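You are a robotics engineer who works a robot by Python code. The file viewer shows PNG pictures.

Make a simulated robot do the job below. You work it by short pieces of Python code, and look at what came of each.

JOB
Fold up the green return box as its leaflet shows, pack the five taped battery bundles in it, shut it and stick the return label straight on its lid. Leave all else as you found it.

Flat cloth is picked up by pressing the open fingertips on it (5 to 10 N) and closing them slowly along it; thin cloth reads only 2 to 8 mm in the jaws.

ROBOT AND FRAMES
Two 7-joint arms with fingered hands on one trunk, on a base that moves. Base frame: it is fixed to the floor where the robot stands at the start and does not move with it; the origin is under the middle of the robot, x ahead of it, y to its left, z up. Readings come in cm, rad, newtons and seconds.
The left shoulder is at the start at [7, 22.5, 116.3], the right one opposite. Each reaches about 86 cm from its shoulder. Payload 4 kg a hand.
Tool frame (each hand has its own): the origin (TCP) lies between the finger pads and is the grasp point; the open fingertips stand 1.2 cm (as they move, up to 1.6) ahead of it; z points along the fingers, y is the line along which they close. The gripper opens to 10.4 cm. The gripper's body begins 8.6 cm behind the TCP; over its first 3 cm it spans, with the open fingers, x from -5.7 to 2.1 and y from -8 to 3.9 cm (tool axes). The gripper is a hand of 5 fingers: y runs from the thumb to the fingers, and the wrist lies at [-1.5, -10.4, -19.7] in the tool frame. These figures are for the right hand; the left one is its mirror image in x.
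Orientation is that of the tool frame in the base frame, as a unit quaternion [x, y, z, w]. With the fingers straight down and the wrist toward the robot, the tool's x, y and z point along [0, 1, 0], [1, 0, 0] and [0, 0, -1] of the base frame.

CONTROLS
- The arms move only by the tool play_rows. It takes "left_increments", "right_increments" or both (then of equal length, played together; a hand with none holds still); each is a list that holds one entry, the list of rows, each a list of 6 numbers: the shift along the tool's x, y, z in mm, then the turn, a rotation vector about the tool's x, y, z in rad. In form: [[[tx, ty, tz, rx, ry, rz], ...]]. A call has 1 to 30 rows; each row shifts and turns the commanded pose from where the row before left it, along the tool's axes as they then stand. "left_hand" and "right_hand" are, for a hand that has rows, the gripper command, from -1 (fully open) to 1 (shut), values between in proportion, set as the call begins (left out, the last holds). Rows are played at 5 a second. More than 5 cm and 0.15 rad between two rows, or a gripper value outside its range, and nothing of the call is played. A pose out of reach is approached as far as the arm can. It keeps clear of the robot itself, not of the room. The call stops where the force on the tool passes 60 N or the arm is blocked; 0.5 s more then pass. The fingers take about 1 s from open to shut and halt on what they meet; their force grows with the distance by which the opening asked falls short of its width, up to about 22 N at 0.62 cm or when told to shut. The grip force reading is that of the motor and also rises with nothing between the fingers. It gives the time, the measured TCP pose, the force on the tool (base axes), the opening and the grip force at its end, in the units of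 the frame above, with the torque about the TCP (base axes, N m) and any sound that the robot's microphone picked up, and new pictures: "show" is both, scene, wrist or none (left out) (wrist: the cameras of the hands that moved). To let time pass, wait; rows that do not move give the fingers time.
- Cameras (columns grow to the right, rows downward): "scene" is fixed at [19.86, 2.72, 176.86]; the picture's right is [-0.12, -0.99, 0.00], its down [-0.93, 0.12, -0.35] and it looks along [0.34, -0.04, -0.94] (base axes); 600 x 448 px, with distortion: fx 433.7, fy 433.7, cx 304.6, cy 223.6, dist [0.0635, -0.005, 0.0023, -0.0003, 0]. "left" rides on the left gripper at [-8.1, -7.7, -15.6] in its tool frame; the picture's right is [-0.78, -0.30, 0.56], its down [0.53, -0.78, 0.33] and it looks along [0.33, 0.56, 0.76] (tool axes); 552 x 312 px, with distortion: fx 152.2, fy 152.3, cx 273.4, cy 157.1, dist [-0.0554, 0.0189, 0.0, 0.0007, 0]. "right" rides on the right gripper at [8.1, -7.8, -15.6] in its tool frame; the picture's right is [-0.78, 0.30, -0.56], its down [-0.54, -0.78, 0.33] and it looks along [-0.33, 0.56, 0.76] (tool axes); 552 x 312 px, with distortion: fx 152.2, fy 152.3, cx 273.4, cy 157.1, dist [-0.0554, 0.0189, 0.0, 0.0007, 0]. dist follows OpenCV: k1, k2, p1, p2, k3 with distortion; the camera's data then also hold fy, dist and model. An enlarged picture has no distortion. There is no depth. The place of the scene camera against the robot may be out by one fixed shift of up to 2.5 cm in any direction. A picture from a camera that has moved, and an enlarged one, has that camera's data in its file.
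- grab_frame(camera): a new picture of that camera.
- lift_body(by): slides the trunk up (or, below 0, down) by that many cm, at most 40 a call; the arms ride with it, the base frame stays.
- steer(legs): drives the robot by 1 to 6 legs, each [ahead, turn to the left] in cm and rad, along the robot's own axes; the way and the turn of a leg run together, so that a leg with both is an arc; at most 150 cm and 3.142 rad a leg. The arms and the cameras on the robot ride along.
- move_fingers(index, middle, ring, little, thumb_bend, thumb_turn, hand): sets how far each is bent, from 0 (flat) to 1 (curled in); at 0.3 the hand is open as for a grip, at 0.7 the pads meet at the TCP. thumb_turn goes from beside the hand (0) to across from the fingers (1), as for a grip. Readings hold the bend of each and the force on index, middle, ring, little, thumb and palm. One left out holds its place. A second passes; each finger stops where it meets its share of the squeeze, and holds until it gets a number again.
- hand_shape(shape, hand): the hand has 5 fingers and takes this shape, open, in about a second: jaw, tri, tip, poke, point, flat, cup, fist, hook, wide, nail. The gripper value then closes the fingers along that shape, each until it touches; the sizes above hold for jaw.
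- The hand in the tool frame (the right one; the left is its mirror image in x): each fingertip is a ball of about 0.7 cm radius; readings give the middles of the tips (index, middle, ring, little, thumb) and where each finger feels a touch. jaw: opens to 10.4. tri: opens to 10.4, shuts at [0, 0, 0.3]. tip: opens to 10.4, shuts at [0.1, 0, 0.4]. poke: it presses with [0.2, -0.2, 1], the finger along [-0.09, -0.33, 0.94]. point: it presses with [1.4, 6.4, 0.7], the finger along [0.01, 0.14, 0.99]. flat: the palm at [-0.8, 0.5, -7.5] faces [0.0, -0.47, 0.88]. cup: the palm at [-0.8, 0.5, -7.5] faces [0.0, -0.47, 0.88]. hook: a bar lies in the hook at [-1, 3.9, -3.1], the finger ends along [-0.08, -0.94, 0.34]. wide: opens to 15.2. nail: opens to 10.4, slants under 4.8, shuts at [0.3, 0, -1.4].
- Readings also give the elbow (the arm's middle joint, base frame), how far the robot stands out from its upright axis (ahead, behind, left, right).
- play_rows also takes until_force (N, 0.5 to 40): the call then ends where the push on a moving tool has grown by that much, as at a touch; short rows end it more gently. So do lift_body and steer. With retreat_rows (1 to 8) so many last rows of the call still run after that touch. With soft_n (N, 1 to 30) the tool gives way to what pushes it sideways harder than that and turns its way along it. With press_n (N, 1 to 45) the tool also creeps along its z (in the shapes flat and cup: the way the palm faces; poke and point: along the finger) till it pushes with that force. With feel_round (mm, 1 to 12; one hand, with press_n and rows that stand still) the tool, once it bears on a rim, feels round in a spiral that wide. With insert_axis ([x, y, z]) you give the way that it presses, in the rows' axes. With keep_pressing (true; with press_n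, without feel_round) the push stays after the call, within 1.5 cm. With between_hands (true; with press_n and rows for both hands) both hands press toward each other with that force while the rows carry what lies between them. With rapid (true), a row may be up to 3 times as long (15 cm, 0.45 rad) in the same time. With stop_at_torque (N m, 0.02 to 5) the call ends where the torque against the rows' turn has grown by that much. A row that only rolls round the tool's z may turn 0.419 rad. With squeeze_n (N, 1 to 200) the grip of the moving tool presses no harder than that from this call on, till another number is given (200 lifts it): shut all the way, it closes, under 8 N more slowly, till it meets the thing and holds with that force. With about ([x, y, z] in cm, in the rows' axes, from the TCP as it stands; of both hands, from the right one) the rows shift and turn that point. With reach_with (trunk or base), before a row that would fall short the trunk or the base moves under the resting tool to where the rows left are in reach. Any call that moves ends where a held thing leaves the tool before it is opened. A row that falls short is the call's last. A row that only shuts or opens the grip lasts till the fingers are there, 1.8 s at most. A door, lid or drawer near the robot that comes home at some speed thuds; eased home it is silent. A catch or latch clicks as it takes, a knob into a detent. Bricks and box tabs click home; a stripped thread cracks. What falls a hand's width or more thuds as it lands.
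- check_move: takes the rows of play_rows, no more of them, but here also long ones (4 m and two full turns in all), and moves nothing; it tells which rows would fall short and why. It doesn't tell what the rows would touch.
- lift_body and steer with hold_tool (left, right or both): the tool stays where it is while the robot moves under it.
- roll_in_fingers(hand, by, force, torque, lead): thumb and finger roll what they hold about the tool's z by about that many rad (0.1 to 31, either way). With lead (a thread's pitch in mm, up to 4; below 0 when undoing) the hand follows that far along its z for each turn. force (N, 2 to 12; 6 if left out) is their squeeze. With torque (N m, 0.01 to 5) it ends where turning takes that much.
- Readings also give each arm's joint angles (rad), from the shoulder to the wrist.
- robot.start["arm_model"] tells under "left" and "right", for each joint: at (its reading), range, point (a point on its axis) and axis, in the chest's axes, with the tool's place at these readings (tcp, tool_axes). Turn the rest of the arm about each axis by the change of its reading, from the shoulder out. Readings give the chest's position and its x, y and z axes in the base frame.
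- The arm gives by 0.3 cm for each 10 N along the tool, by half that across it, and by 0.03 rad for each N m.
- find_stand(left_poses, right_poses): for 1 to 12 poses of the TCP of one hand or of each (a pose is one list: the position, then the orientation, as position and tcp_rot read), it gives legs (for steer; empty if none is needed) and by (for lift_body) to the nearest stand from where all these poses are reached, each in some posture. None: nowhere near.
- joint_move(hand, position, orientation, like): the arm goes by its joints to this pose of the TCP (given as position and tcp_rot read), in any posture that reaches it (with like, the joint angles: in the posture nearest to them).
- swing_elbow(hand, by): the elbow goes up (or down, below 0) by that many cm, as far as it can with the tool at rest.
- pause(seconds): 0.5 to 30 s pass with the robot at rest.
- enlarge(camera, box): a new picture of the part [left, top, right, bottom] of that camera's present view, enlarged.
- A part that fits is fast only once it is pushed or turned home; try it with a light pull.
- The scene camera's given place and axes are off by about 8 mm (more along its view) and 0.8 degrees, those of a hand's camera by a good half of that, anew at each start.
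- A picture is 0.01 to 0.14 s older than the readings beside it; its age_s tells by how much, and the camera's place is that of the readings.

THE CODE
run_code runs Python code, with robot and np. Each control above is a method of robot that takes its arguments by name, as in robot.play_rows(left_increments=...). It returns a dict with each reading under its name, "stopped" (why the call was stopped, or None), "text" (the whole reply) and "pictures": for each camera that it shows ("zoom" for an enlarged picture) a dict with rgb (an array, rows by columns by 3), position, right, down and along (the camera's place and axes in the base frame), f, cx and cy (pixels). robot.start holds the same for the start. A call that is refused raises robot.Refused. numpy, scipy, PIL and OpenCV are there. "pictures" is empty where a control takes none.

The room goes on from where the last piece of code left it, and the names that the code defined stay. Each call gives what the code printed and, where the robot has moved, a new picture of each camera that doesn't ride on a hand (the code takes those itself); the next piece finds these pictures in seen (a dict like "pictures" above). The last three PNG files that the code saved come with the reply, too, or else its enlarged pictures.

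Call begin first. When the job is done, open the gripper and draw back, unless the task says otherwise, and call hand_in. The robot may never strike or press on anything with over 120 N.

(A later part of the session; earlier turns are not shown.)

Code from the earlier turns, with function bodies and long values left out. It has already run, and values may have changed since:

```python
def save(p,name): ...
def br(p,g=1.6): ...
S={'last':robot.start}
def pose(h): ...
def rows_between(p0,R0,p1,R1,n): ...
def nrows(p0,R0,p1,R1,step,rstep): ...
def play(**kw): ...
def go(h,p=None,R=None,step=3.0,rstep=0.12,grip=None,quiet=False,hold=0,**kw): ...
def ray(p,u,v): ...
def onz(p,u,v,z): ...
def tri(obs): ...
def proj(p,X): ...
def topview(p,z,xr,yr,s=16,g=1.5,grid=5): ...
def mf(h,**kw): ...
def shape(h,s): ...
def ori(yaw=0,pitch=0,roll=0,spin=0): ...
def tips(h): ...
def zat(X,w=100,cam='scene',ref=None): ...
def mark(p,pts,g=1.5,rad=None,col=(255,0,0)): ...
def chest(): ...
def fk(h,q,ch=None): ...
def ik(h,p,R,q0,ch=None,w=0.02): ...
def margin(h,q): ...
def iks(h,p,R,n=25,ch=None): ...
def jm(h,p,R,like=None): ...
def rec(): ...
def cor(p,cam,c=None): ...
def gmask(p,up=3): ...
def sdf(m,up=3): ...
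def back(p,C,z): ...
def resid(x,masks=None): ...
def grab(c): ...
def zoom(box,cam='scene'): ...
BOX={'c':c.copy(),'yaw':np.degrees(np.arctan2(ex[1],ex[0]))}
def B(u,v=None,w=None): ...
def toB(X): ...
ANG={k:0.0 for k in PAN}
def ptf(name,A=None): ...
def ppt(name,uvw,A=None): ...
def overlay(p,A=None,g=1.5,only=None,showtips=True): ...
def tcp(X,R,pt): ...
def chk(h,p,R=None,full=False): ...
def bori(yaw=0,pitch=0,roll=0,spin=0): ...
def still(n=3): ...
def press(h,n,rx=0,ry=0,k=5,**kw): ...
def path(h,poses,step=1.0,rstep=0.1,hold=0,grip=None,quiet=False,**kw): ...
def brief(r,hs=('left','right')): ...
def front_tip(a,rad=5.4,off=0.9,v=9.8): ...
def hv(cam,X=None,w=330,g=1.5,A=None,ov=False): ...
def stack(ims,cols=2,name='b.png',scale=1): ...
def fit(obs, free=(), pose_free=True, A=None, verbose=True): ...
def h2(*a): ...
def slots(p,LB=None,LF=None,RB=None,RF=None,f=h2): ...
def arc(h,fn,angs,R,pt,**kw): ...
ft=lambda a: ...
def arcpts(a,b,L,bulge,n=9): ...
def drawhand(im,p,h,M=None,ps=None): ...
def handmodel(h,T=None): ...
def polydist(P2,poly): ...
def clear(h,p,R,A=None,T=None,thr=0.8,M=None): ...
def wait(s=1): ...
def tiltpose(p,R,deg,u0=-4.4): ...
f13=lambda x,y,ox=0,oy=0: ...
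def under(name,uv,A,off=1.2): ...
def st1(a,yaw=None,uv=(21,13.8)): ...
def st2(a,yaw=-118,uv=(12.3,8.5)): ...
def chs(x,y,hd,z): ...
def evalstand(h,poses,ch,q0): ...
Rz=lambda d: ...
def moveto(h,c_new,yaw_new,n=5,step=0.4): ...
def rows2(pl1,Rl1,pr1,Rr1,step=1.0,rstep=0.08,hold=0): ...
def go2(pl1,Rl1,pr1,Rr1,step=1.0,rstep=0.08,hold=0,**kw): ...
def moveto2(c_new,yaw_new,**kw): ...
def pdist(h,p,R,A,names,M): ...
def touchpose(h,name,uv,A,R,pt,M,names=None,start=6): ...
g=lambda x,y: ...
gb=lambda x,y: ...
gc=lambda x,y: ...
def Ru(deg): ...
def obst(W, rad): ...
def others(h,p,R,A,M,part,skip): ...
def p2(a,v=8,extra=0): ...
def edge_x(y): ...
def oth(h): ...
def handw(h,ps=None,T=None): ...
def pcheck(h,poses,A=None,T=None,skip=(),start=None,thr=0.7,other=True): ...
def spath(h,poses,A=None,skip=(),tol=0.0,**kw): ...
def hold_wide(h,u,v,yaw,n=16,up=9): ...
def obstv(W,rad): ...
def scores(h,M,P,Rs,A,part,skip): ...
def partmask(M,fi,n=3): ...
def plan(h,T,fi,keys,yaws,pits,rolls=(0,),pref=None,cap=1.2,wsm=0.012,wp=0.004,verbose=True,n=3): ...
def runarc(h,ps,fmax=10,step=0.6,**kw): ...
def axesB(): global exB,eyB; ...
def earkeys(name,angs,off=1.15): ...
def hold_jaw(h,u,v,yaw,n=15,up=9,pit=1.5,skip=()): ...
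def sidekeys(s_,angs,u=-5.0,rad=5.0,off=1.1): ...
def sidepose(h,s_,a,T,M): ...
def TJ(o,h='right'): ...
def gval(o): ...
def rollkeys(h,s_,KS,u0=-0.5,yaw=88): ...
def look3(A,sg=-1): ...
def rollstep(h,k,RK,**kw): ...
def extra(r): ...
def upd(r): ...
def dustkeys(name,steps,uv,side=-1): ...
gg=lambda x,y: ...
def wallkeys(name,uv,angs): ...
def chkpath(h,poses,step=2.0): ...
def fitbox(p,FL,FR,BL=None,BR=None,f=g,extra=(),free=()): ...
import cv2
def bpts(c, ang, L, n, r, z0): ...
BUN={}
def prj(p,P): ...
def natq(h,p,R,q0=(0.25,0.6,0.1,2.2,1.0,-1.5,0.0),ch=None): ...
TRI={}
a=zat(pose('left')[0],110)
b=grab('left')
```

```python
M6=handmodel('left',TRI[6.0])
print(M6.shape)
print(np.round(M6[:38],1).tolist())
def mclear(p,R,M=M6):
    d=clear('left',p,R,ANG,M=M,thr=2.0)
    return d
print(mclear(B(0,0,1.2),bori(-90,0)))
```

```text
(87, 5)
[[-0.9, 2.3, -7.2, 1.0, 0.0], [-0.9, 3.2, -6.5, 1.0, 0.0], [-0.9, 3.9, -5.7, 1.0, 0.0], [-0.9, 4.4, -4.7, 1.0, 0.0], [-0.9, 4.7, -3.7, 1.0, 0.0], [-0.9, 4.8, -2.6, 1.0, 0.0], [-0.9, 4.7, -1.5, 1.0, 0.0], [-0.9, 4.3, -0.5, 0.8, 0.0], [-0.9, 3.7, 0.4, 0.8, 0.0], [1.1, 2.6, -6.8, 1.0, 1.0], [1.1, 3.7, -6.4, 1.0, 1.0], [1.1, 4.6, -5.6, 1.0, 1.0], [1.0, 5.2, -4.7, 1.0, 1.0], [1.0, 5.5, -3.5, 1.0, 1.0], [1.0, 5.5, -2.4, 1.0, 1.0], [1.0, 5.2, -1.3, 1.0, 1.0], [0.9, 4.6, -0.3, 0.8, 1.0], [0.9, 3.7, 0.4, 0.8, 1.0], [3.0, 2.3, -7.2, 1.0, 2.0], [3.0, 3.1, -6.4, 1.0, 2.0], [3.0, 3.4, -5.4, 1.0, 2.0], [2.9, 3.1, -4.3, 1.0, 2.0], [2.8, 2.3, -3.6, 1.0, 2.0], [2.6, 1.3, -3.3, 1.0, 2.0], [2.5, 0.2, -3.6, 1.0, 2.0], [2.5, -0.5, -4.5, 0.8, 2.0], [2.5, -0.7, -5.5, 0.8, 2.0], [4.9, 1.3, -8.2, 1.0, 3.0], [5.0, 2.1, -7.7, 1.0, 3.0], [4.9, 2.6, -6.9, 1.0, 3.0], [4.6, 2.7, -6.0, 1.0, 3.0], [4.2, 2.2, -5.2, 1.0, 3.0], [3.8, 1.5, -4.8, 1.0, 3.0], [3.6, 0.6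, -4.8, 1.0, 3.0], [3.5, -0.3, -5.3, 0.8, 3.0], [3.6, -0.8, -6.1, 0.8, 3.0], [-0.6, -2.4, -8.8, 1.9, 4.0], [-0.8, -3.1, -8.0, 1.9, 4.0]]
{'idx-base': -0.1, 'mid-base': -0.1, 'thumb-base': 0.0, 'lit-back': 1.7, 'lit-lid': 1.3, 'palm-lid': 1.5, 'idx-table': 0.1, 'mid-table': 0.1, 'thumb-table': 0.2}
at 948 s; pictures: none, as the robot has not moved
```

```python
YAW={'br':1.2,'rb':29.06,'or':113.94-180,'ye':78.86-180,'wb':79.6-180}
poses=[]
for k in ['br','rb','or','ye','wb']:
    c=BUN[k]['c']
    poses+= [(np.array([c[0],c[1],77.5]),ori(YAW[k])),(np.array([c[0],c[1],88]),ori(YAW[k]))]
poses+=[(B(0,-5.9,1.2),bori(0)),(B(0,5.5,1.2),bori(0)),(B(0,5.5,11),bori(0)),(B(0,-5.9,11),bori(0)),(B(-1.2,-3.3,1.2),bori(-90)),(B(-1.2,3.8,1.2),bori(-90)),(B(-1.2,3.8,11),bori(-90))]
q0=np.array(S['last']['left_joint angles'])
for x in (-12,-4,2,6):
  for hd in (-5,8):
    for z in (110,116.6,122):
        ch=chs(x,0,hd,z); out=[]
        for p_,R_ in poses:
            q,e=ik('left',p_,R_,q0,ch)
            out.append(round(float(margin('left',q).min()),2) if e<0.1 else -1)
        print(x,hd,z,out)
tv=topview(grab('scene'),77.5,(40,70),(14,52),s=22)
print(type(tv))
stack([tv],cols=1)
```

```text
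-12 -5 110 [0.69, 0.48, 0.69, 0.46, 0.6, 0.58, -1, -1, -1, -1, 0.37, 0.42, 0.28, 0.3, 0.67, 0.61, 0.3]
-12 -5 116.6 [0.85, 0.66, 0.82, 0.61, 0.62, 0.58, -1, -1, -1, -1, 0.4, 0.52, 0.38, 0.36, 0.61, 0.63, 0.61]
-12 -5 122 [0.95, 0.73, 0.81, 0.7, 0.69, 0.61, -1, -1, -1, -1, 0.34, 0.49, 0.47, 0.3, 0.53, 0.6, 0.66]
-12 8 110 [0.77, 0.61, 0.7, 0.59, 0.53, 0.42, -1, -1, -1, -1, 0.18, 0.41, 0.33, 0.13, 0.32, 0.49, 0.36]
-12 8 116.6 [0.76, 0.74, 0.6, 0.68, 0.62, 0.48, -1, -1, -1, -1, 0.13, 0.41, 0.38, 0.19, 0.26, 0.45, 0.48]
-12 8 122 [0.71, 0.78, 0.51, 0.73, 0.49, 0.54, -1, -1, -1, -1, 0.07, 0.35, 0.42, 0.2, 0.18, 0.4, 0.51]
-4 -5 110 [0.6, 0.44, 0.52, 0.29, 0.51, 0.51, 0.1, 0.03, 0.25, 0.12, 0.26, 0.29, 0.11, 0.09, 0.77, 0.78, 0.38]
-4 -5 116.6 [0.71, 0.56, 0.68, 0.46, 0.62, 0.63, 0.18, 0.07, 0.1, 0.24, 0.34, 0.47, 0.23, 0.19, 0.76, 0.89, 0.68]
-4 -5 122 [0.83, 0.62, 0.82, 0.55, 0.71, 0.54, 0.28, 0.14, -1, 0.27, 0.29, 0.56, 0.35, 0.3, 0.76, 0.82, 0.76]
-4 8 110 [0.65, 0.5, 0.58, 0.38, 0.46, 0.28, 0.13, 0.0, -1, -1, 0.27, 0.37, 0.21, 0.21, 0.51, 0.68, 0.42]
-4 8 116.6 [0.77, 0.62, 0.69, 0.49, 0.57, 0.4, -1, 0.09, -1, -1, 0.22, 0.49, 0.31, 0.26, 0.49, 0.64, 0.6]
-4 8 122 [0.82, 0.67, 0.65, 0.62, 0.66, 0.48, -1, 0.1, -1, -1, 0.15, 0.39, 0.42, 0.26, 0.45, 0.62, 0.66]
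2 -5 110 [0.41, 0.32, 0.45, 0.25, 0.56, 0.46, 0.17, 0.01, 0.3, 0.08, 0.13, 0.18, 0.0, 0.0, 0.66, 0.57, 0.36]
2 -5 116.6 [0.52, 0.36, 0.62, 0.35, 0.67, 0.51, 0.21, 0.06, 0.27, 0.22, 0.31, 0.4, 0.09, 0.05, 0.76, 0.67, 0.53]
2 -5 122 [0.64, 0.43, 0.76, 0.49, 0.76, 0.59, 0.25, 0.18, 0.36, 0.31, 0.41, 0.56, 0.25, 0.19, 0.76, 0.79, 0.6]
2 8 110 [0.55, 0.39, 0.47, 0.26, 0.47, 0.28, 0.12, 0.01, 0.26, 0.04, 0.23, 0.26, 0.1, 0.11, 0.54, 0.72, 0.43]
2 8 116.6 [0.66, 0.51, 0.64, 0.42, 0.57, 0.44, 0.19, 0.06, 0.35, 0.23, 0.18, 0.45, 0.19, 0.16, 0.55, 0.7, 0.6]
2 8 122 [0.78, 0.57, 0.71, 0.51, 0.66, 0.5, 0.24, 0.18, -1, 0.26, 0.21, 0.47, 0.32, 0.26, 0.5, 0.68, 0.7]
6 -5 110 [0.29, 0.19, 0.42, 0.24, 0.51, 0.43, 0.21, 0.4, 0.29, 0.1, 0.13, 0.16, 0.0, 0.0, 0.53, 0.43, 0.34]
6 -5 116.6 [0.4, 0.24, 0.6, 0.32, 0.62, 0.47, 0.23, 0.28, 0.27, 0.26, 0.33, 0.34, 0.03, 0.0, 0.64, 0.54, 0.39]
6 -5 122 [0.53, 0.31, 0.73, 0.46, 0.74, 0.53, 0.28, 0.21, 0.35, 0.31, 0.34, 0.47, 0.25, 0.21, 0.69, 0.66, 0.47]
6 8 110 [0.42, 0.34, 0.42, 0.21, 0.59, 0.28, 0.12, 0.0, 0.22, 0.0, 0.19, 0.19, 0.02, 0.0, 0.48, 0.6, 0.3]
6 8 116.6 [0.53, 0.38, 0.6, 0.37, 0.61, 0.56, 0.24, 0.13, 0.29, 0.17, 0.18, 0.43, 0.09, 0.11, 0.56, 0.7, 0.55]
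6 8 122 [0.65, 0.44, 0.74, 0.46, 0.68, 0.58, 0.21, 0.14, 0.37, 0.25, 0.21, 0.55, 0.26, 0.17, 0.53, 0.7, 0.66]
<class 'numpy.ndarray'>
at 948 s; pictures: b.png
```

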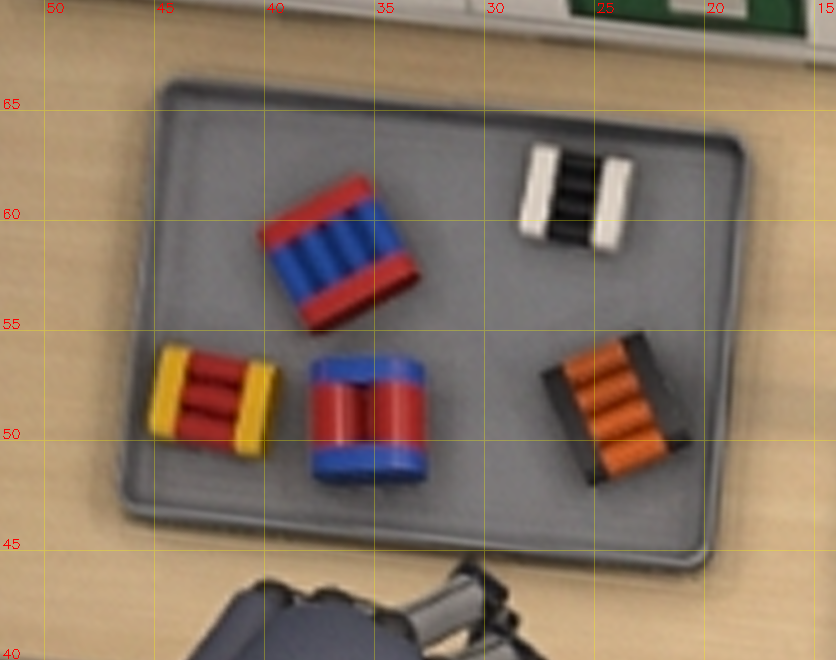

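```python
go('right',np.array([28,-33,95.]),ori(20,5))
upd(robot.lift_body(by=4.0))
r=robot.steer(legs=[[11,0]]); upd(r)
print(r['stopped'],S['last']['robot x, y, heading'],S['last']['chest position'],S['last']['left_position'],S['last']['right_position'],S['last']['stands out'])
```

```text
r pB [-14.98 -30.21  18.74] F [-0.7, -0.3, -0.1] w 3.97 ff [0.1, 0.0, 0.0, 0.0, 0.0, 0.1] mg 0.19 
None [-1.01, -0.38, -0.099] [-0.89, -0.29, 120.59] [43.97, 25.06, 101.1] [38.88, -34.05, 99.02] [49.4, 27.0, 57.6, 54.9]
at 951 s; pictures: scene
```

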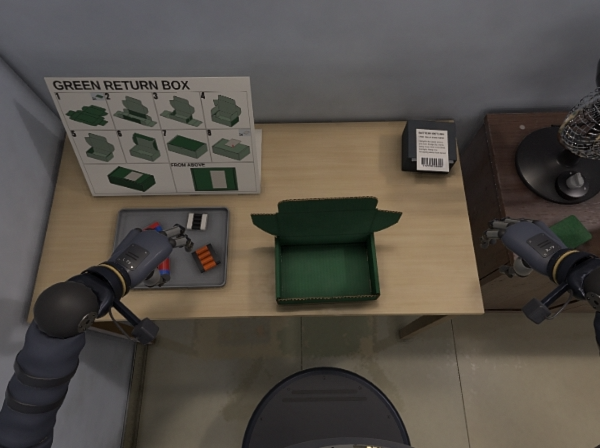

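```python
ZF=76.3
def bdraw(p,k,g=1.6):
    im=br(p,g).copy(); b=BUN[k]
    for u,v in prj(p,bpts(b['c'],b['ang'],b['L'],b['n'],b['r'],b.get('z0',ZF))): cv2.circle(im,(int(u),int(v)),1,(0,255,0),-1)
    return im
k='br'; c=BUN[k]['c']
go('left',np.array([c[0],c[1],90]),ori(YAW[k]),grip=gval(6.6))
go('left',np.array([c[0],c[1],81.2]),ori(YAW[k]),step=2)
a=zat(np.array([c[0],c[1],78]),70); b=zat(np.array([c[0],c[1],79]),130,'left')
stack([bdraw(a,k),bdraw(b,k)],cols=2)
print(S['last']['left_joint angles'])
```

```text
l pB [ 2.99 39.42 13.64] F [-0.2, 0.3, 0.4] w 6.55 ff [0.0, 0.0, 0.0, 0.0, 0.0, 0.1] mg 0.48 
l pB [ 3.06 39.55  5.16] F [-0.7, 0.7, -0.2] w 6.55 ff [0.0, 0.1, 0.0, 0.1, 0.0, 0.0] mg 0.61 
[-0.075, 0.756, 0.04, 1.902, 0.564, -1.154, 0.346]
at 954 s; pictures: scene, b.png
```

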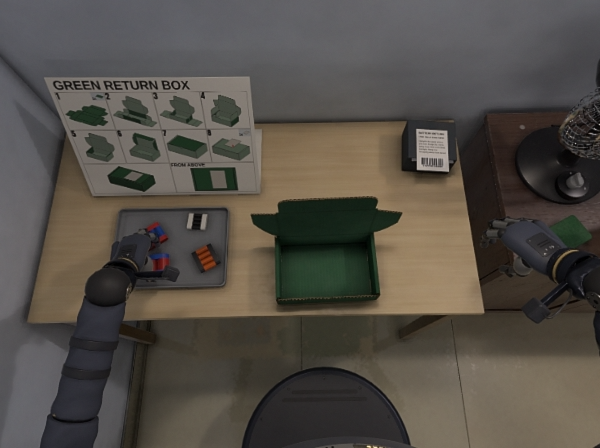

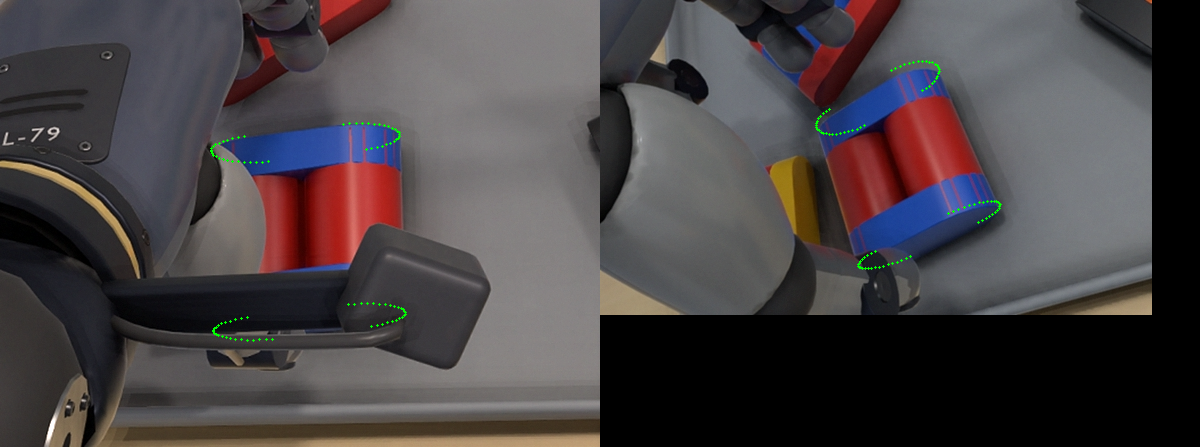

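```python
def close(h,sq=12,n=5,val=1.0):
    r=play(**{h+'_increments':[[[0]*6]*n],h+'_hand':val,'squeeze_n':sq})
    L=S['last']; print(' close: w',L[h+'_grip_width'],'ff',L[h+'_finger forces'],'F',L[h+'_contact_force'],'tips',L[h+'_fingertips'])
    return r
r=go('left',np.array([c[0],c[1],78.0]),ori(YAW[k]),step=0.8,until_force=4)
print(r['stopped'])
if not r['stopped']:
    close('left',12)
    go('left',np.array([c[0],c[1],81.0]),ori(YAW[k]),step=1.0)
    go('left',np.array([c[0]-3,c[1]-3,89.0]),ori(YAW[k]),step=2.0)
a=zat(pose('left')[0],70); b=zat(pose('left')[0],130,'left')
stack([br(a),br(b)],cols=2)
```

```text
l pB [ 2.87 39.36  1.69] F [-0.5, -0.5, 0.7] w 6.55 ff [0.0, 0.4, 0.0, 0.0, 0.0, 0.0] mg 0.67 [None, [1.11, 5.22, 0.16], None, None, None]
None
 close: w 4.45 ff [6.0, 5.4, 0.1, 0.1, 11.2, 0.1] F [0.7, 0.6, 0.1] tips [[-0.82, 2.87, 0.43], [0.85, 2.86, 0.41], [2.48, -0.61, -6.36], [3.69, -0.55, -6.89], [0.0, -3.11, 0.31]]
l pB [ 2.88 39.35  4.86] F [0.2, -0.2, -1.4] w 4.46 ff [5.8, 5.4, 0.0, 0.0, 11.3, 0.0] mg 0.61 [[-0.75, 2.39, 0.42], [0.82, 2.51, 0.33], None, None, [0.01, -2.56, 0.27]]
l pB [ 0.17 36.31 12.79] F [-0.7, 0.4, -0.2] w 4.43 ff [5.9, 5.3, 0.0, 0.0, 11.3, 0.0] mg 0.35 [[-0.73, 2.35, 0.4], [0.81, 2.4, 0.31], None, None, [0.0, -2.69, 0.31]]
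at 961 s; pictures: scene, b.png
```

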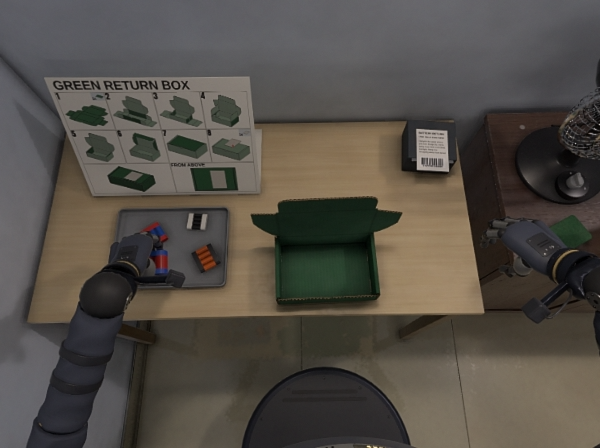

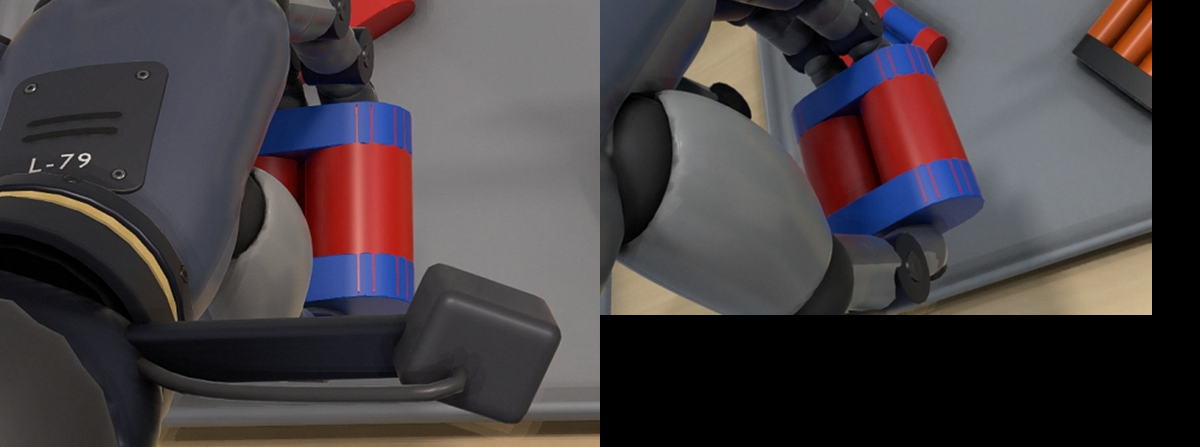

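```python
M55=handmodel('left',(TRI[6.0]+TRI[5.0])/2)
def mc(u,v,w,R,M=M55):
    out={}
    for ww in (w,w+1.5,w+3,w+5,w+8):
        d=clear('left',B(u,v,ww),R,ANG,M=M,thr=1.2)
        for kk,x in d.items():
            if 'base' in kk or 'table' in kk: continue
            out[kk]=min(out.get(kk,9),x)
    return out
for u in (-0.5,0,0.5): print(u,mc(u,-5.9,1.6,bori(0)))
for ro in (-10,0,10): print(ro,mc(0,5.8,1.2,bori(0,0,ro)))
print(bori(0,0,10).apply([0,0,1]))
r=spath('left',[(B(-2,15,13.5),bori(0)),(B(-1,-5.9,12),bori(0)),(B(-0.2,-5.9,9.5),bori(0))],step=2.5)
print(S['last']['left_joint angles'],S['last']['left_elbow'])
a=zat(B(0,0,3),130); b=grab('left')
stack([overlay(a,ANG),overlay(b,ANG)],cols=2)
```

```text
-0.5 {'thumb-front': 1.0}
0 {'mid-back': 0.8, 'mid-lid': 0.8}
0.5 {'idx-back': 1.0, 'mid-back': 0.3, 'mid-lid': 0.3, 'idx-lid': 1.0}
-10 {'mid-back': 0.8, 'mid-lid': 0.8, 'ring-efL': 1.0, 'lit-efL': 0.3, 'ring-ebL': 0.1, 'lit-ebL': -1.0, 'palm-ebL': 1.2, 'ring-soL': 0.3, 'lit-soL': -1.0, 'palm-soL': -0.1, 'ring-spL': -0.6, 'lit-spL': -1.1, 'palm-spL': -0.2, 'ring-siL': -0.6, 'lit-siL': -1.0, 'palm-siL': 0.2}
0 {'mid-back': 0.8, 'mid-lid': 0.8, 'ring-ebL': 1.1, 'lit-ebL': 0.1, 'lit-soL': -0.2, 'palm-soL': 1.1, 'ring-spL': 0.5, 'lit-spL': -0.8, 'palm-spL': 0.7, 'ring-siL': 0.4, 'lit-siL': -0.9, 'palm-siL': 0.8}
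10 {'mid-back': 0.8, 'mid-lid': 0.8, 'lit-soL': 1.1, 'lit-spL': 0.2, 'lit-siL': 0.2}
[ 0.01  0.17 -0.98]
l pB [ 0.11 -5.86  9.81] F [-0.5, -0.7, -0.3] w 4.43 ff [5.9, 5.4, 0.0, 0.1, 11.4, 0.0] mg 0.25 [[-0.78, 2.41, 0.42], [0.92, 2.4, 0.31], None, None, [0.1, -2.56, 0.24]]
[0.471, -0.003, -0.948, 1.847, -0.152, -1.756, 0.939] [24.17, 17.99, 91.74]
at 965 s; pictures: scene, b.png
```

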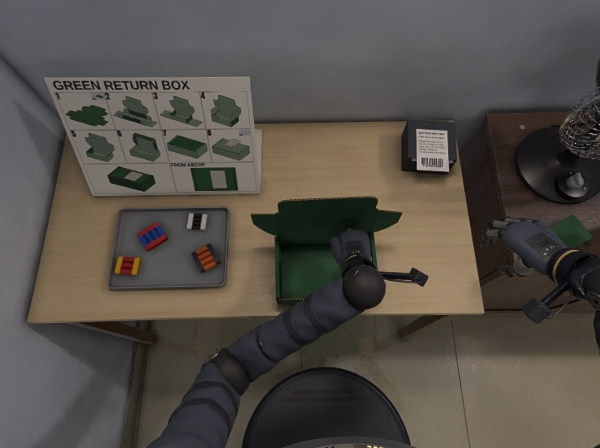

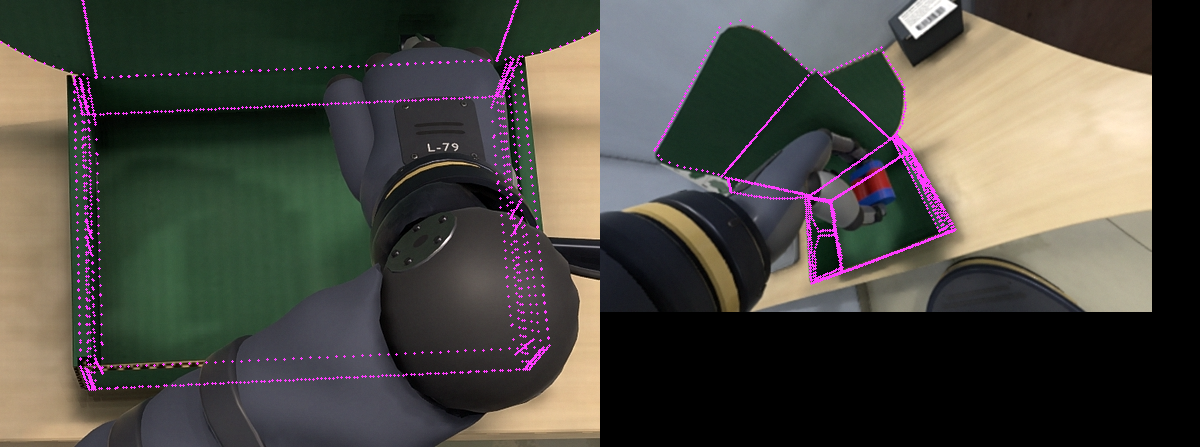

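```python
def setdown(u,v,R,w0,wend,op):
    r=go('left',B(u,v,w0),R,step=1.5,until_force=4)
    if r['stopped']: print('EARLY',r['stopped']); return False
    r=go('left',B(u,v,wend),R,step=0.15,until_force=2.0)
    print(r['stopped'],toB(pose('left')[0]))
    return True
ok=setdown(-0.1,-5.8,bori(0),2.6,1.2,5.7)
a=zat(B(0,-5,2),150,'left')
stack([br(a)],cols=1)
```

```text
l pB [-0.24 -5.91  2.64] F [-0.5, -0.6, -0.5] w 4.43 ff [5.9, 5.4, 0.1, 0.0, 11.3, 0.0] mg 0.44 [[-0.77, 2.47, 0.47], [0.91, 2.37, 0.31], None, None, [0.01, -2.6, 0.25]]
l pB [-0.06 -5.86  1.71] F [0.8, 0.1, -0.5] w 4.43 ff [6.0, 5.4, 0.0, 0.0, 11.4, 0.0] mg 0.45 [[-0.86, 2.32, 0.45], [0.93, 2.38, 0.32], None, None, [-0.03, -2.59, 0.23]]
STOP stopped in row 10 (left hand): the force on the tool changed by as much as was asked; the commanded pose now l
stopped in row 10 (left hand): the force on the tool changed by as much as was asked; the commanded pose now lies on the row's line, as far along as the tool got [-0.06 -5.86  1.71]
at 971 s; pictures: scene, b.png
```

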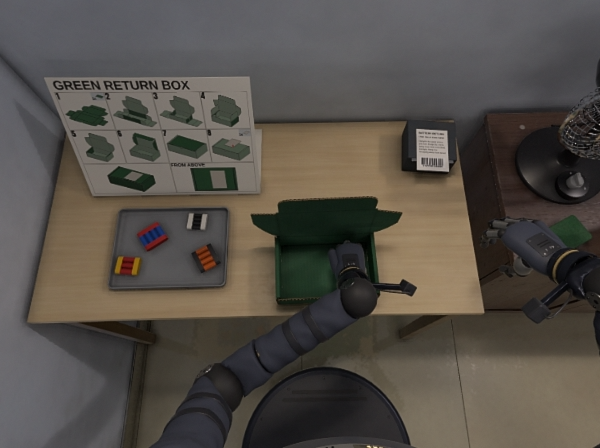

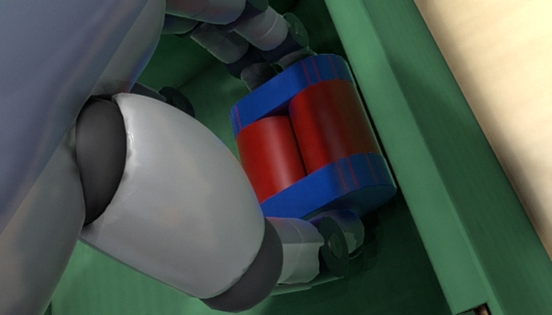

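```python
def openh(h,o,n=4):
    r=play(**{h+'_increments':[[[0]*6]*n],h+'_hand':gval(o)})
    L=S['last']; print(' open: w',L[h+'_grip_width'],'ff',L[h+'_finger forces'],'F',L[h+'_contact_force'])
openh('left',5.6)
go('left',B(-0.2,-5.8,5),bori(0),step=1.0,until_force=4)
r=spath('left',[(B(-0.5,-5.8,10.5),bori(0)),(B(-2,15,11.5),bori(0))],step=2.5)
p=grab('scene')
def refit(k,p=None,z0=ZF): pass
a=zoom([110,195,240,295]); 
im=br(a).copy()
for kk in ['rb','or','ye','wb']:
    b=BUN[kk]
    for u,v in prj(a,bpts(b['c'],b['ang'],b['L'],b['n'],b['r'],ZF)): cv2.circle(im,(int(u),int(v)),1,(0,255,0),-1)
b2=zat(B(0,0,3),130)
stack([im,br(b2,2.0)],cols=2)
```

```text
open: w 5.56 ff [0.0, 0.0, 0.0, 0.0, 0.0, 0.0] F [0.6, 0.1, 0.2]
l pB [-0.28 -5.78  5.  ] F [-0.1, -0.3, 0.6] w 5.56 ff [0.0, 0.1, 0.0, 0.0, 0.0, 0.0] mg 0.38 
l pB [-2.12 15.05 11.44] F [0.1, -0.6, -0.1] w 5.56 ff [0.0, 0.0, 0.0, 0.0, 0.0, 0.0] mg 0.21
at 977 s; pictures: scene, b.png
```

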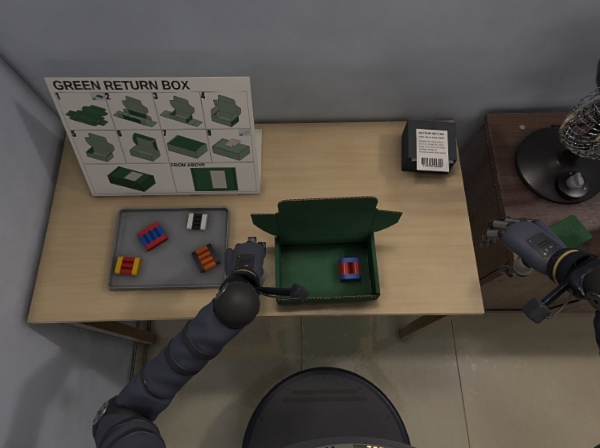

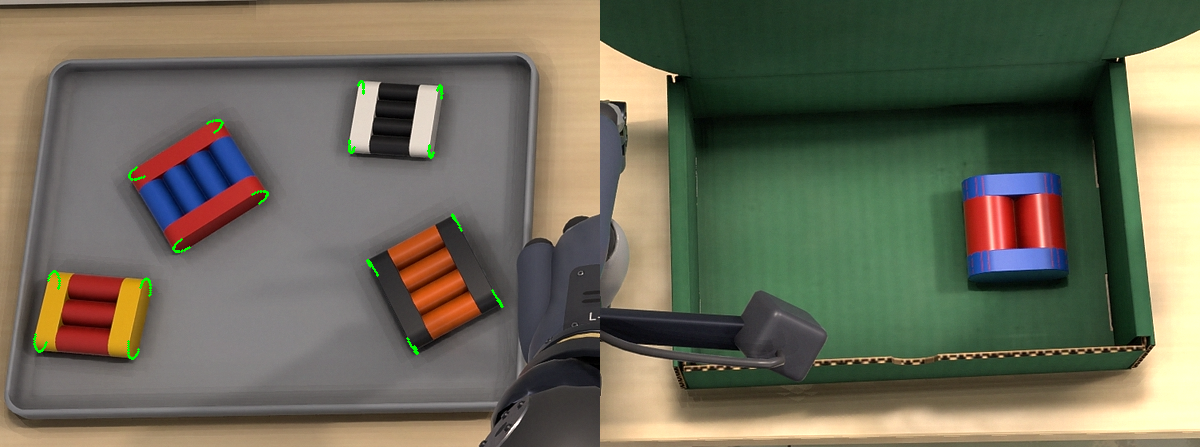

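```python
def pick(k,yaw,op,sq=12,R=None,off=(0,0)):
    c=np.array(BUN[k]['c'])+np.array(off); R=R or ori(yaw)
    r=spath('left',[(np.array([c[0],c[1],87.]),R),(np.array([c[0],c[1],80.]),R)],step=2.5,grip=gval(op))
    r=go('left',np.array([c[0],c[1],78.0]),R,step=0.6,until_force=3)
    if r['stopped']: print('EARLY'); return False
    r=go('left',np.array([c[0],c[1],76.9]),R,step=0.12,until_force=2.0)
    print(r['stopped'],pose('left')[0])
    return True
ok=pick('rb',YAW['rb'],6.4)
b=zat(pose('left')[0],130,'left')
stack([bdraw(b,'rb')],cols=1)
```

```text
clearance {'tray': -0.8}
Traceback (most recent call last):
  File "code122", line 10, in <module>
    ok=pick('rb',YAW['rb'],6.4)
  File "code122", line 4, in pick
    r=spath('left',[(np.array([c[0],c[1],87.]),R),(np.array([c[0],c[1],80.]),R)],step=2.5,grip=gval(op))
  File "code62", line 23, in spath
    if w and min(w.values())<tol: raise RuntimeError('path blocked')
                                  ^^^^^^^^^^^^^^^^^^^^^^^^^^^^^^^^^^
RuntimeError: path blocked
at 977 s; pictures: none, as the robot has not moved
```

```python
def pick(k,yaw,op,sq=12,R=None,off=(0,0)):
    c=np.array(BUN[k]['c'])+np.array(off); R=R or ori(yaw)
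    r=spath('left',[(np.array([c[0],c[1],87.]),R),(np.array([c[0],c[1],81.5]),R)],step=2.5,grip=gval(op))
    r=go('left',np.array([c[0],c[1],78.2]),R,step=0.6,until_force=3)
    if r['stopped']: print('EARLY'); return False
    r=go('left',np.array([c[0],c[1],76.9]),R,step=0.12,until_force=2.0)
    print(r['stopped'],pose('left')[0])
    return True
ok=pick('rb',YAW['rb'],6.4)
b=zat(pose('left')[0],130,'left')
stack([bdraw(b,'rb')],cols=1)
```

```text
l pB [10.49 41.45  5.14] F [-0.1, -0.3, 0.7] w 6.4 ff [0.0, 0.0, 0.0, 0.0, 0.0, 0.0] mg 0.68 
l pB [10.68 41.61  2.  ] F [-0.8, -0.2, -0.7] w 6.4 ff [0.1, 0.0, 0.0, 0.0, 0.1, 0.0] mg 0.76 
l pB [10.55 41.59  1.5 ] F [0.7, 0.1, 1.1] w 6.46 ff [0.1, 0.8, 0.0, 0.0, 0.0, 0.1] mg 0.78 [None, [1.24, 3.85, 1.2], None, None, None]
STOP stopped in row 8 (left hand): the force on the tool changed by as much as was asked; the commanded pose now li
stopped in row 8 (left hand): the force on the tool changed by as much as was asked; the commanded pose now lies on the row's line, as far along as the tool got [58.43 36.75 77.67]
at 984 s; pictures: scene, b.png
```

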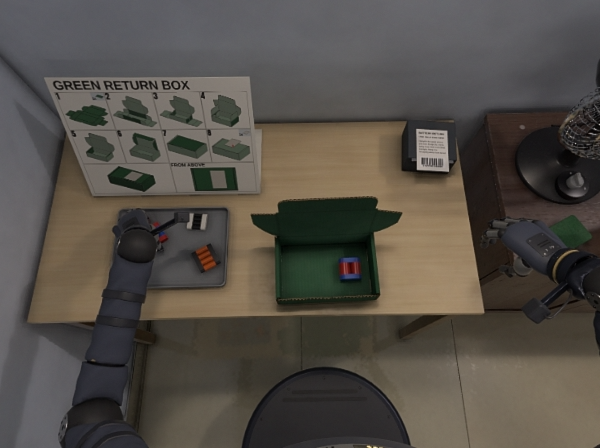

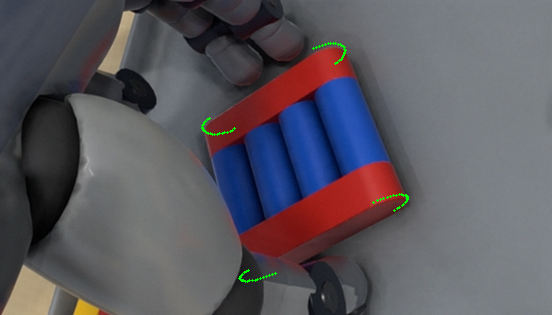

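```python
def lift(h='left',dz=(2,10)):
    p0,R0=pose(h)
    go(h,p0+np.array([0,0,dz[0]]),R0,step=0.7)
    go(h,p0+np.array([0,0,dz[1]]),R0,step=2.0)
close('left',12)
lift()
b=zat(pose('left')[0],130,'left'); a=zat(pose('left')[0],70)
stack([br(a),br(b)],cols=2)
```

```text
close: w 4.44 ff [7.2, 5.5, 0.1, 0.0, 11.6, 0.1] F [-0.5, 0.2, 0.8] tips [[-0.89, 2.84, 0.36], [0.89, 2.89, 0.45], [2.5, -0.58, -6.4], [3.7, -0.62, -6.91], [-0.07, -3.1, 0.26]]
l pB [10.63 41.52  3.33] F [0.6, 1.2, -1.7] w 4.44 ff [5.8, 5.5, 0.0, 0.1, 11.2, 0.1] mg 0.73 [[-0.85, 2.41, 0.39], [0.85, 2.37, 0.3], None, None, [0.01, -2.58, 0.27]]
l pB [10.65 41.61 11.58] F [0.7, -0.1, -0.9] w 4.44 ff [5.7, 5.5, 0.0, 0.1, 11.3, 0.0] mg 0.52 [[-0.8, 2.38, 0.44], [0.84, 2.41, 0.35], None, None, [-0.09, -2.66, 0.29]]
at 989 s; pictures: scene, b.png
```

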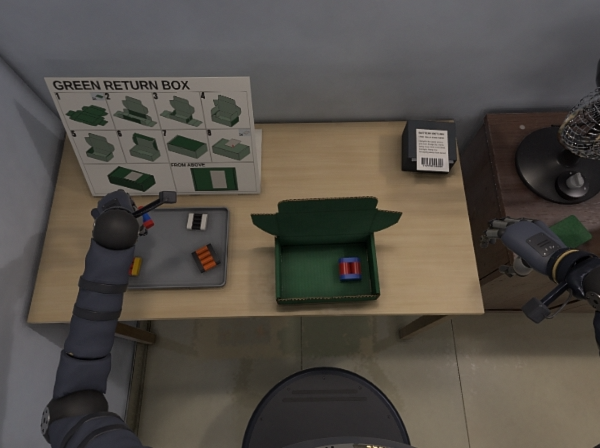

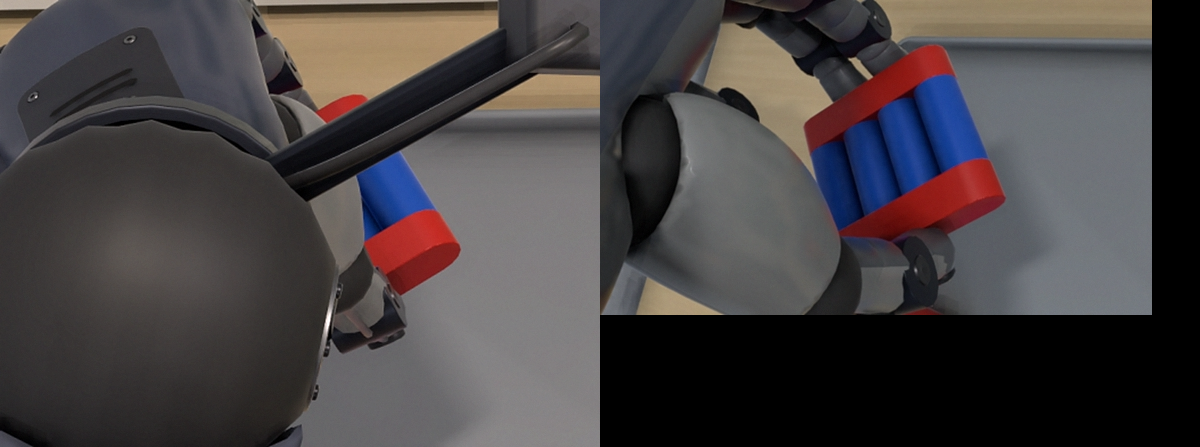

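```python
r=spath('left',[(B(0,28,12),bori(10)),(B(-2,15,12.5),bori(0)),(B(-1,0.3,11),bori(0)),(B(-0.2,0.3,9.0),bori(0))],step=2.5)
ok=setdown(-0.1,0.3,bori(0),2.2,0.8,5.7)
a=zat(B(0,0,2),150,'left')
stack([br(a)],cols=1)
```

```text
l pB [-0.47  0.31  9.05] F [-0.5, 1.2, -1.0] w 4.43 ff [5.6, 5.1, 0.0, 0.0, 10.7, 0.0] mg 0.28 [[-0.89, 2.39, 0.43], [0.89, 2.4, 0.38], None, None, [0.03, -2.63, 0.34]]
l pB [-0.06  0.24  2.15] F [-1.2, 0.1, -0.8] w 4.35 ff [5.7, 5.0, 0.1, 0.0, 10.8, 0.1] mg 0.49 [[-0.9, 2.4, 0.4], [0.95, 2.4, 0.48], None, None, [0.06, -2.67, 0.28]]
l pB [-0.13  0.31  1.42] F [-0.5, 0.6, 0.0] w 4.34 ff [5.6, 6.2, 0.1, 0.1, 12.3, 0.0] mg 0.51 [[-0.97, 2.34, 0.41], [0.94, 2.27, 0.39], None, None, [-0.03, -2.73, 0.28]]
STOP stopped in row 9 (left hand): the force on the tool changed by as much as was asked; the commanded pose now li
stopped in row 9 (left hand): the force on the tool changed by as much as was asked; the commanded pose now lies on the row's line, as far along as the tool got [-0.13  0.31  1.42]
at 999 s; pictures: scene, b.png
```

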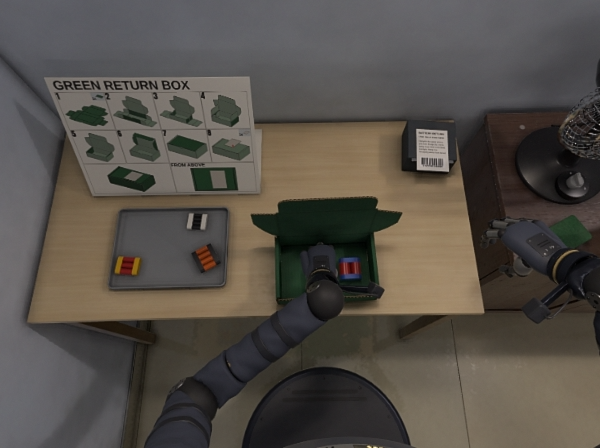

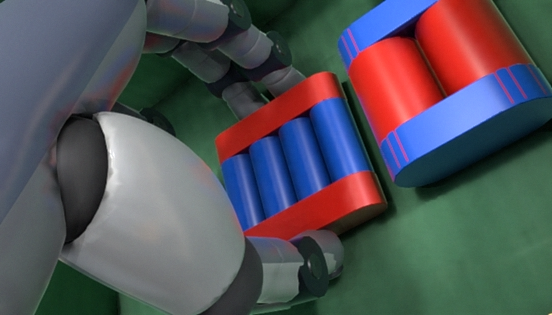

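```python
openh('left',5.6)
go('left',B(-0.2,0.3,5),bori(0),step=1.0,until_force=4)
c=BUN['wb']['c']
P=[(B(-0.5,0.3,10.5),bori(0)),(B(-2,15,12),bori(-20)),(np.array([50,24,88.]),ori(-60)),(np.array([c[0],c[1],85.]),ori(YAW['wb']))]
print(chkpath('left',P))
r=spath('left',P,step=2.5)
print(S['last']['left_joint angles'],S['last']['left_elbow'])
b=zat(np.array([c[0],c[1],78]),130,'left')
stack([bdraw(b,'wb')],cols=1)
```

```text
open: w 5.64 ff [0.0, 0.4, 0.0, 0.0, 0.1, 0.1] F [-0.7, -0.4, 0.8]
l pB [-0.12  0.31  5.04] F [0.3, -0.9, -0.1] w 5.63 ff [0.0, 0.0, 0.0, 0.1, 0.0, 0.1] mg 0.40 
every row is in reach
l pB [14.04 30.93  8.56] F [0.0, 0.0, 0.0] w 5.63 ff [0.0, 0.0, 0.0, 0.1, 0.0, 0.1] mg 0.36 
[0.946, 0.59, -0.62, 0.815, 1.473, -1.648, -1.655] [33.86, 36.5, 105.68]
at 1009 s; pictures: scene, b.png
```

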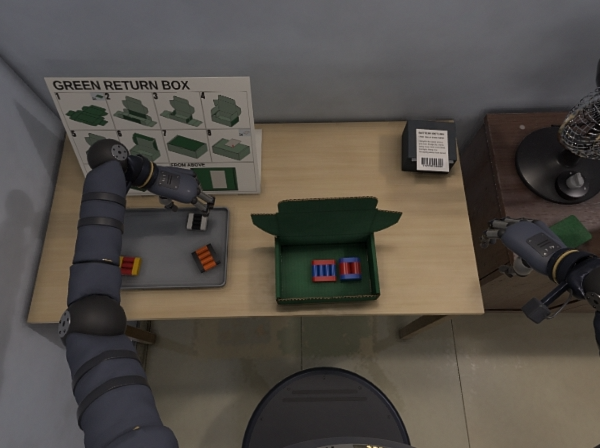

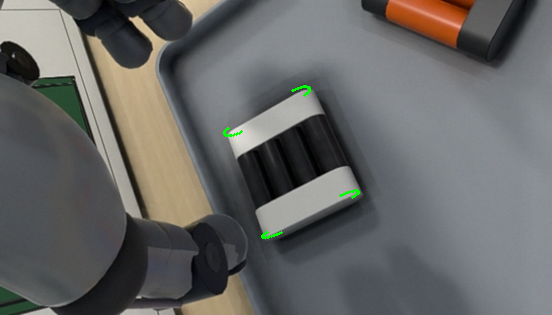

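```python
R=ori(YAW['wb'])
r=go('left',np.array([c[0],c[1],78.2]),R,step=0.8,until_force=3,grip=gval(5.7))
if not r['stopped']:
    r=go('left',np.array([c[0],c[1],76.9]),R,step=0.12,until_force=2.0)
    print(pose('left')[0])
    close('left',9)
    lift(dz=(2,7))
b=zat(pose('left')[0],130,'left'); a=zat(pose('left')[0],70)
stack([br(a),br(b)],cols=2)
```

```text
l pB [13.99 31.08  1.83] F [-0.1, 0.2, 0.2] w 5.67 ff [0.1, 0.0, 0.0, 0.0, 0.0, 0.0] mg 0.45 
l pB [13.9  30.77  1.47] F [-0.1, 0.1, 1.2] w 5.67 ff [0.1, 0.4, 0.0, 0.0, 0.0, 0.0] mg 0.46 [None, [1.35, 3.5, 1.23], None, None, None]
STOP stopped in row 6 (left hand): the force on the tool changed by as much as was asked; the commanded pose now li
[61.01 25.73 77.64]
 close: w 3.74 ff [5.7, 4.2, 0.0, 0.0, 8.8, 0.0] F [-0.6, -0.8, 1.8] tips [[-0.85, 2.49, 0.42], [0.92, 2.5, 0.45], [2.38, -0.73, -6.29], [3.59, -0.74, -6.75], [0.03, -2.89, 0.31]]
l pB [13.87 30.95  3.46] F [1.0, 0.3, -0.1] w 3.73 ff [4.6, 4.2, 0.0, 0.1, 9.0, 0.1] mg 0.43 [[-0.92, 1.9, 0.39], [0.93, 2.02, 0.4], None, None, [0.02, -2.35, 0.32]]
l pB [13.79 30.65  8.48] F [-0.5, 0.2, 0.6] w 3.73 ff [4.7, 4.1, 0.1, 0.0, 8.9, 0.0] mg 0.35 [[-0.91, 1.96, 0.37], [0.89, 1.97, 0.42], None, None, [-0.07, -2.43, 0.38]]
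at 1018 s; pictures: scene, b.png
```

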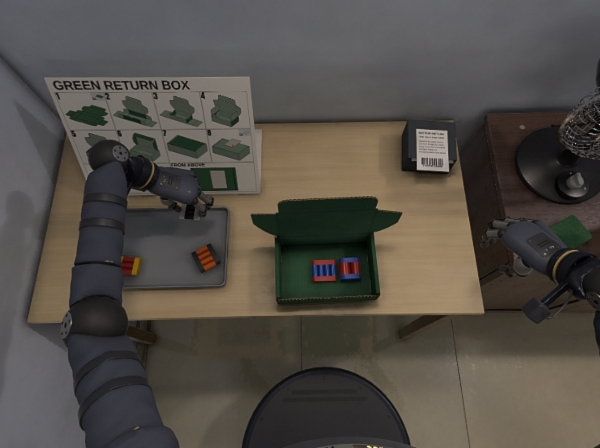

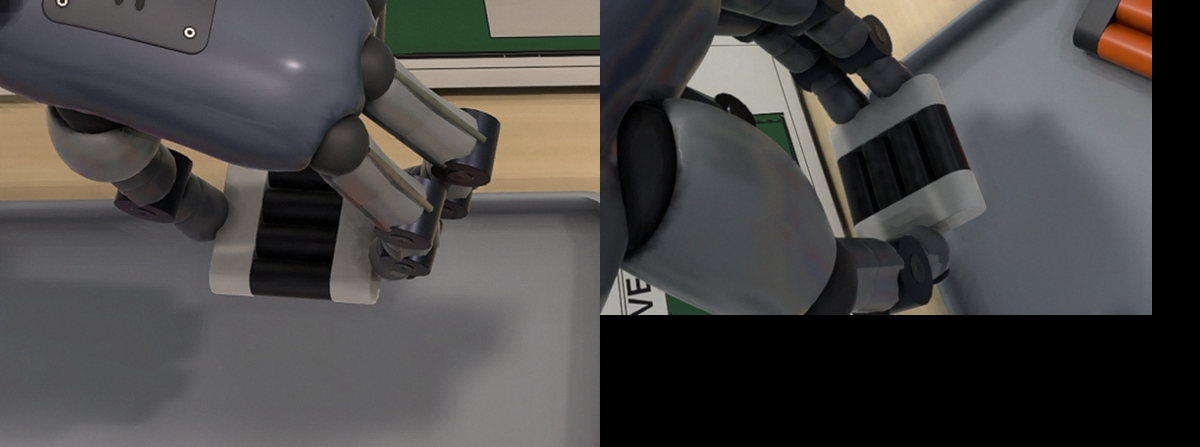

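```python
a=zat(B(0,0,3),130)
for nm,(u,v) in {'rb':(0,0.3),'br':(0,-5.6)}.items():
    BUN[nm].update(c=B(u,v,0)[:2],ang=BOX['yaw'],z0=76.2)
def balld(p,ks,g=1.8):
    im=br(p,g).copy()
    for kk in ks:
        b=BUN[kk]
        for u,v in prj(p,bpts(b['c'],b['ang'],b['L'],b['n'],b['r'],b.get('z0',ZF))): cv2.circle(im,(int(u),int(v)),1,(0,255,0),-1)
    return im
im=balld(a,['rb','br'])
Mh=handmodel('left')
for v,ro in ((5.7,10),(5.7,13),(5.9,13)): print(v,ro,mc(0,v,1.5,bori(0,0,ro),Mh))
P=[(np.array([52,24,88.]),ori(-60)),(B(-2,15,12.5),bori(-20)),(B(-0.5,5.7,11),bori(0,0,12)),(B(0.0,5.7,9.0),bori(0,0,12))]
r=spath('left',P,step=2.5)
print(S['last']['left_joint angles'])
stack([im,br(zat(B(0,4,2),150,'left'))],cols=2)
```

```text
5.7 10 {'lit-soL': 1.2, 'lit-spL': 0.4, 'lit-siL': 0.3}
5.7 13 {'lit-spL': 0.7, 'lit-siL': 0.7}
5.9 13 {'lit-spL': 0.5, 'lit-siL': 0.5}
l pB [-0.02  5.84  9.16] F [-0.1, -0.3, -1.2] w 3.74 ff [5.2, 3.9, 0.1, 0.1, 9.0, 0.0] mg 0.16 [[-0.85, 2.01, 0.45], [0.86, 2.01, 0.42], None, None, [-0.04, -2.43, 0.32]]
[0.456, 0.243, -0.918, 2.019, -0.119, -1.848, 0.806]
at 1023 s; pictures: scene, b.png
```

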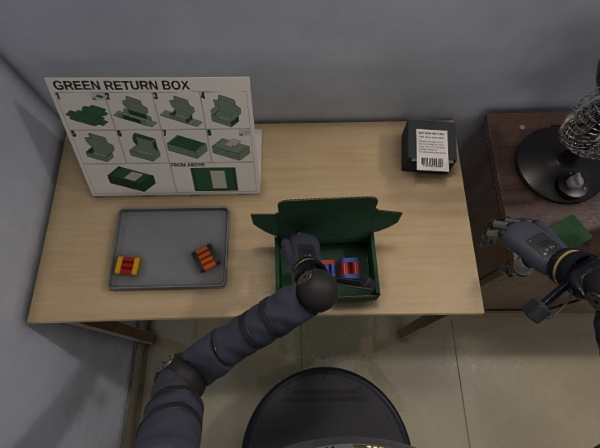

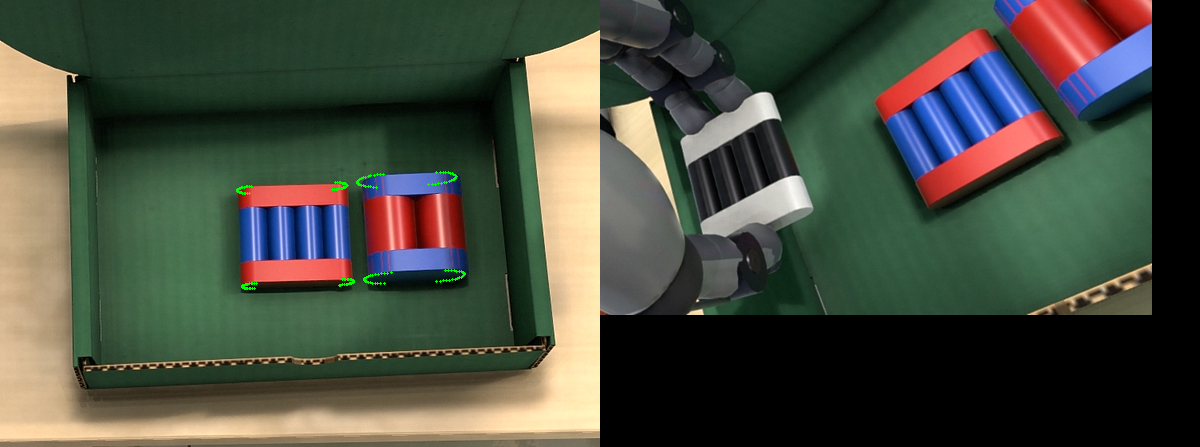

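```python
R=bori(0,0,12)
ok=setdown(0.1,5.7,R,2.5,0.8,5.0)
a=zat(B(0,5,2),150,'left')
if ok:
    openh('left',5.0)
    go('left',B(0,5.4,5),R,step=1.0,until_force=4)
    go('left',B(-1,4,7),bori(0,0,6),step=1.5,until_force=4)
stack([br(a),br(zat(B(0,3,2),190,'left'))],cols=2)
```

```text
l pB [0.09 5.76 2.55] F [-0.1, -0.2, -0.4] w 3.73 ff [5.0, 3.7, 0.0, 0.0, 8.7, 0.0] mg 0.34 [[-0.93, 1.96, 0.49], [0.88, 2.0, 0.4], None, None, [-0.04, -2.35, 0.32]]
l pB [0.27 5.7  1.58] F [0.4, 0.4, 0.6] w 3.78 ff [5.3, 3.6, 0.0, 0.1, 9.1, 0.0] mg 0.37 [[-0.89, 1.96, 0.4], [0.86, 2.01, 0.38], None, None, [-0.01, -2.49, 0.33]]
STOP stopped in row 8 (left hand): the force on the tool changed by as much as was asked; the commanded pose now li
stopped in row 8 (left hand): the force on the tool changed by as much as was asked; the commanded pose now lies on the row's line, as far along as the tool got [0.27 5.7  1.58]
 open: w 4.95 ff [0.0, 0.0, 0.1, 0.1, 0.0, 0.1] F [0.1, 0.0, 0.2]
l pB [-0.08  5.27  5.1 ] F [-0.9, -0.3, 0.7] w 4.95 ff [0.0, 0.1, 0.0, 0.1, 0.0, 0.0] mg 0.27 
l pB [-1.05  4.25  7.13] F [-0.2, 1.1, 1.0] w 4.95 ff [0.0, 0.0, 0.0, 0.0, 0.0, 0.0] mg 0.26
at 1033 s; pictures: scene, b.png
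```

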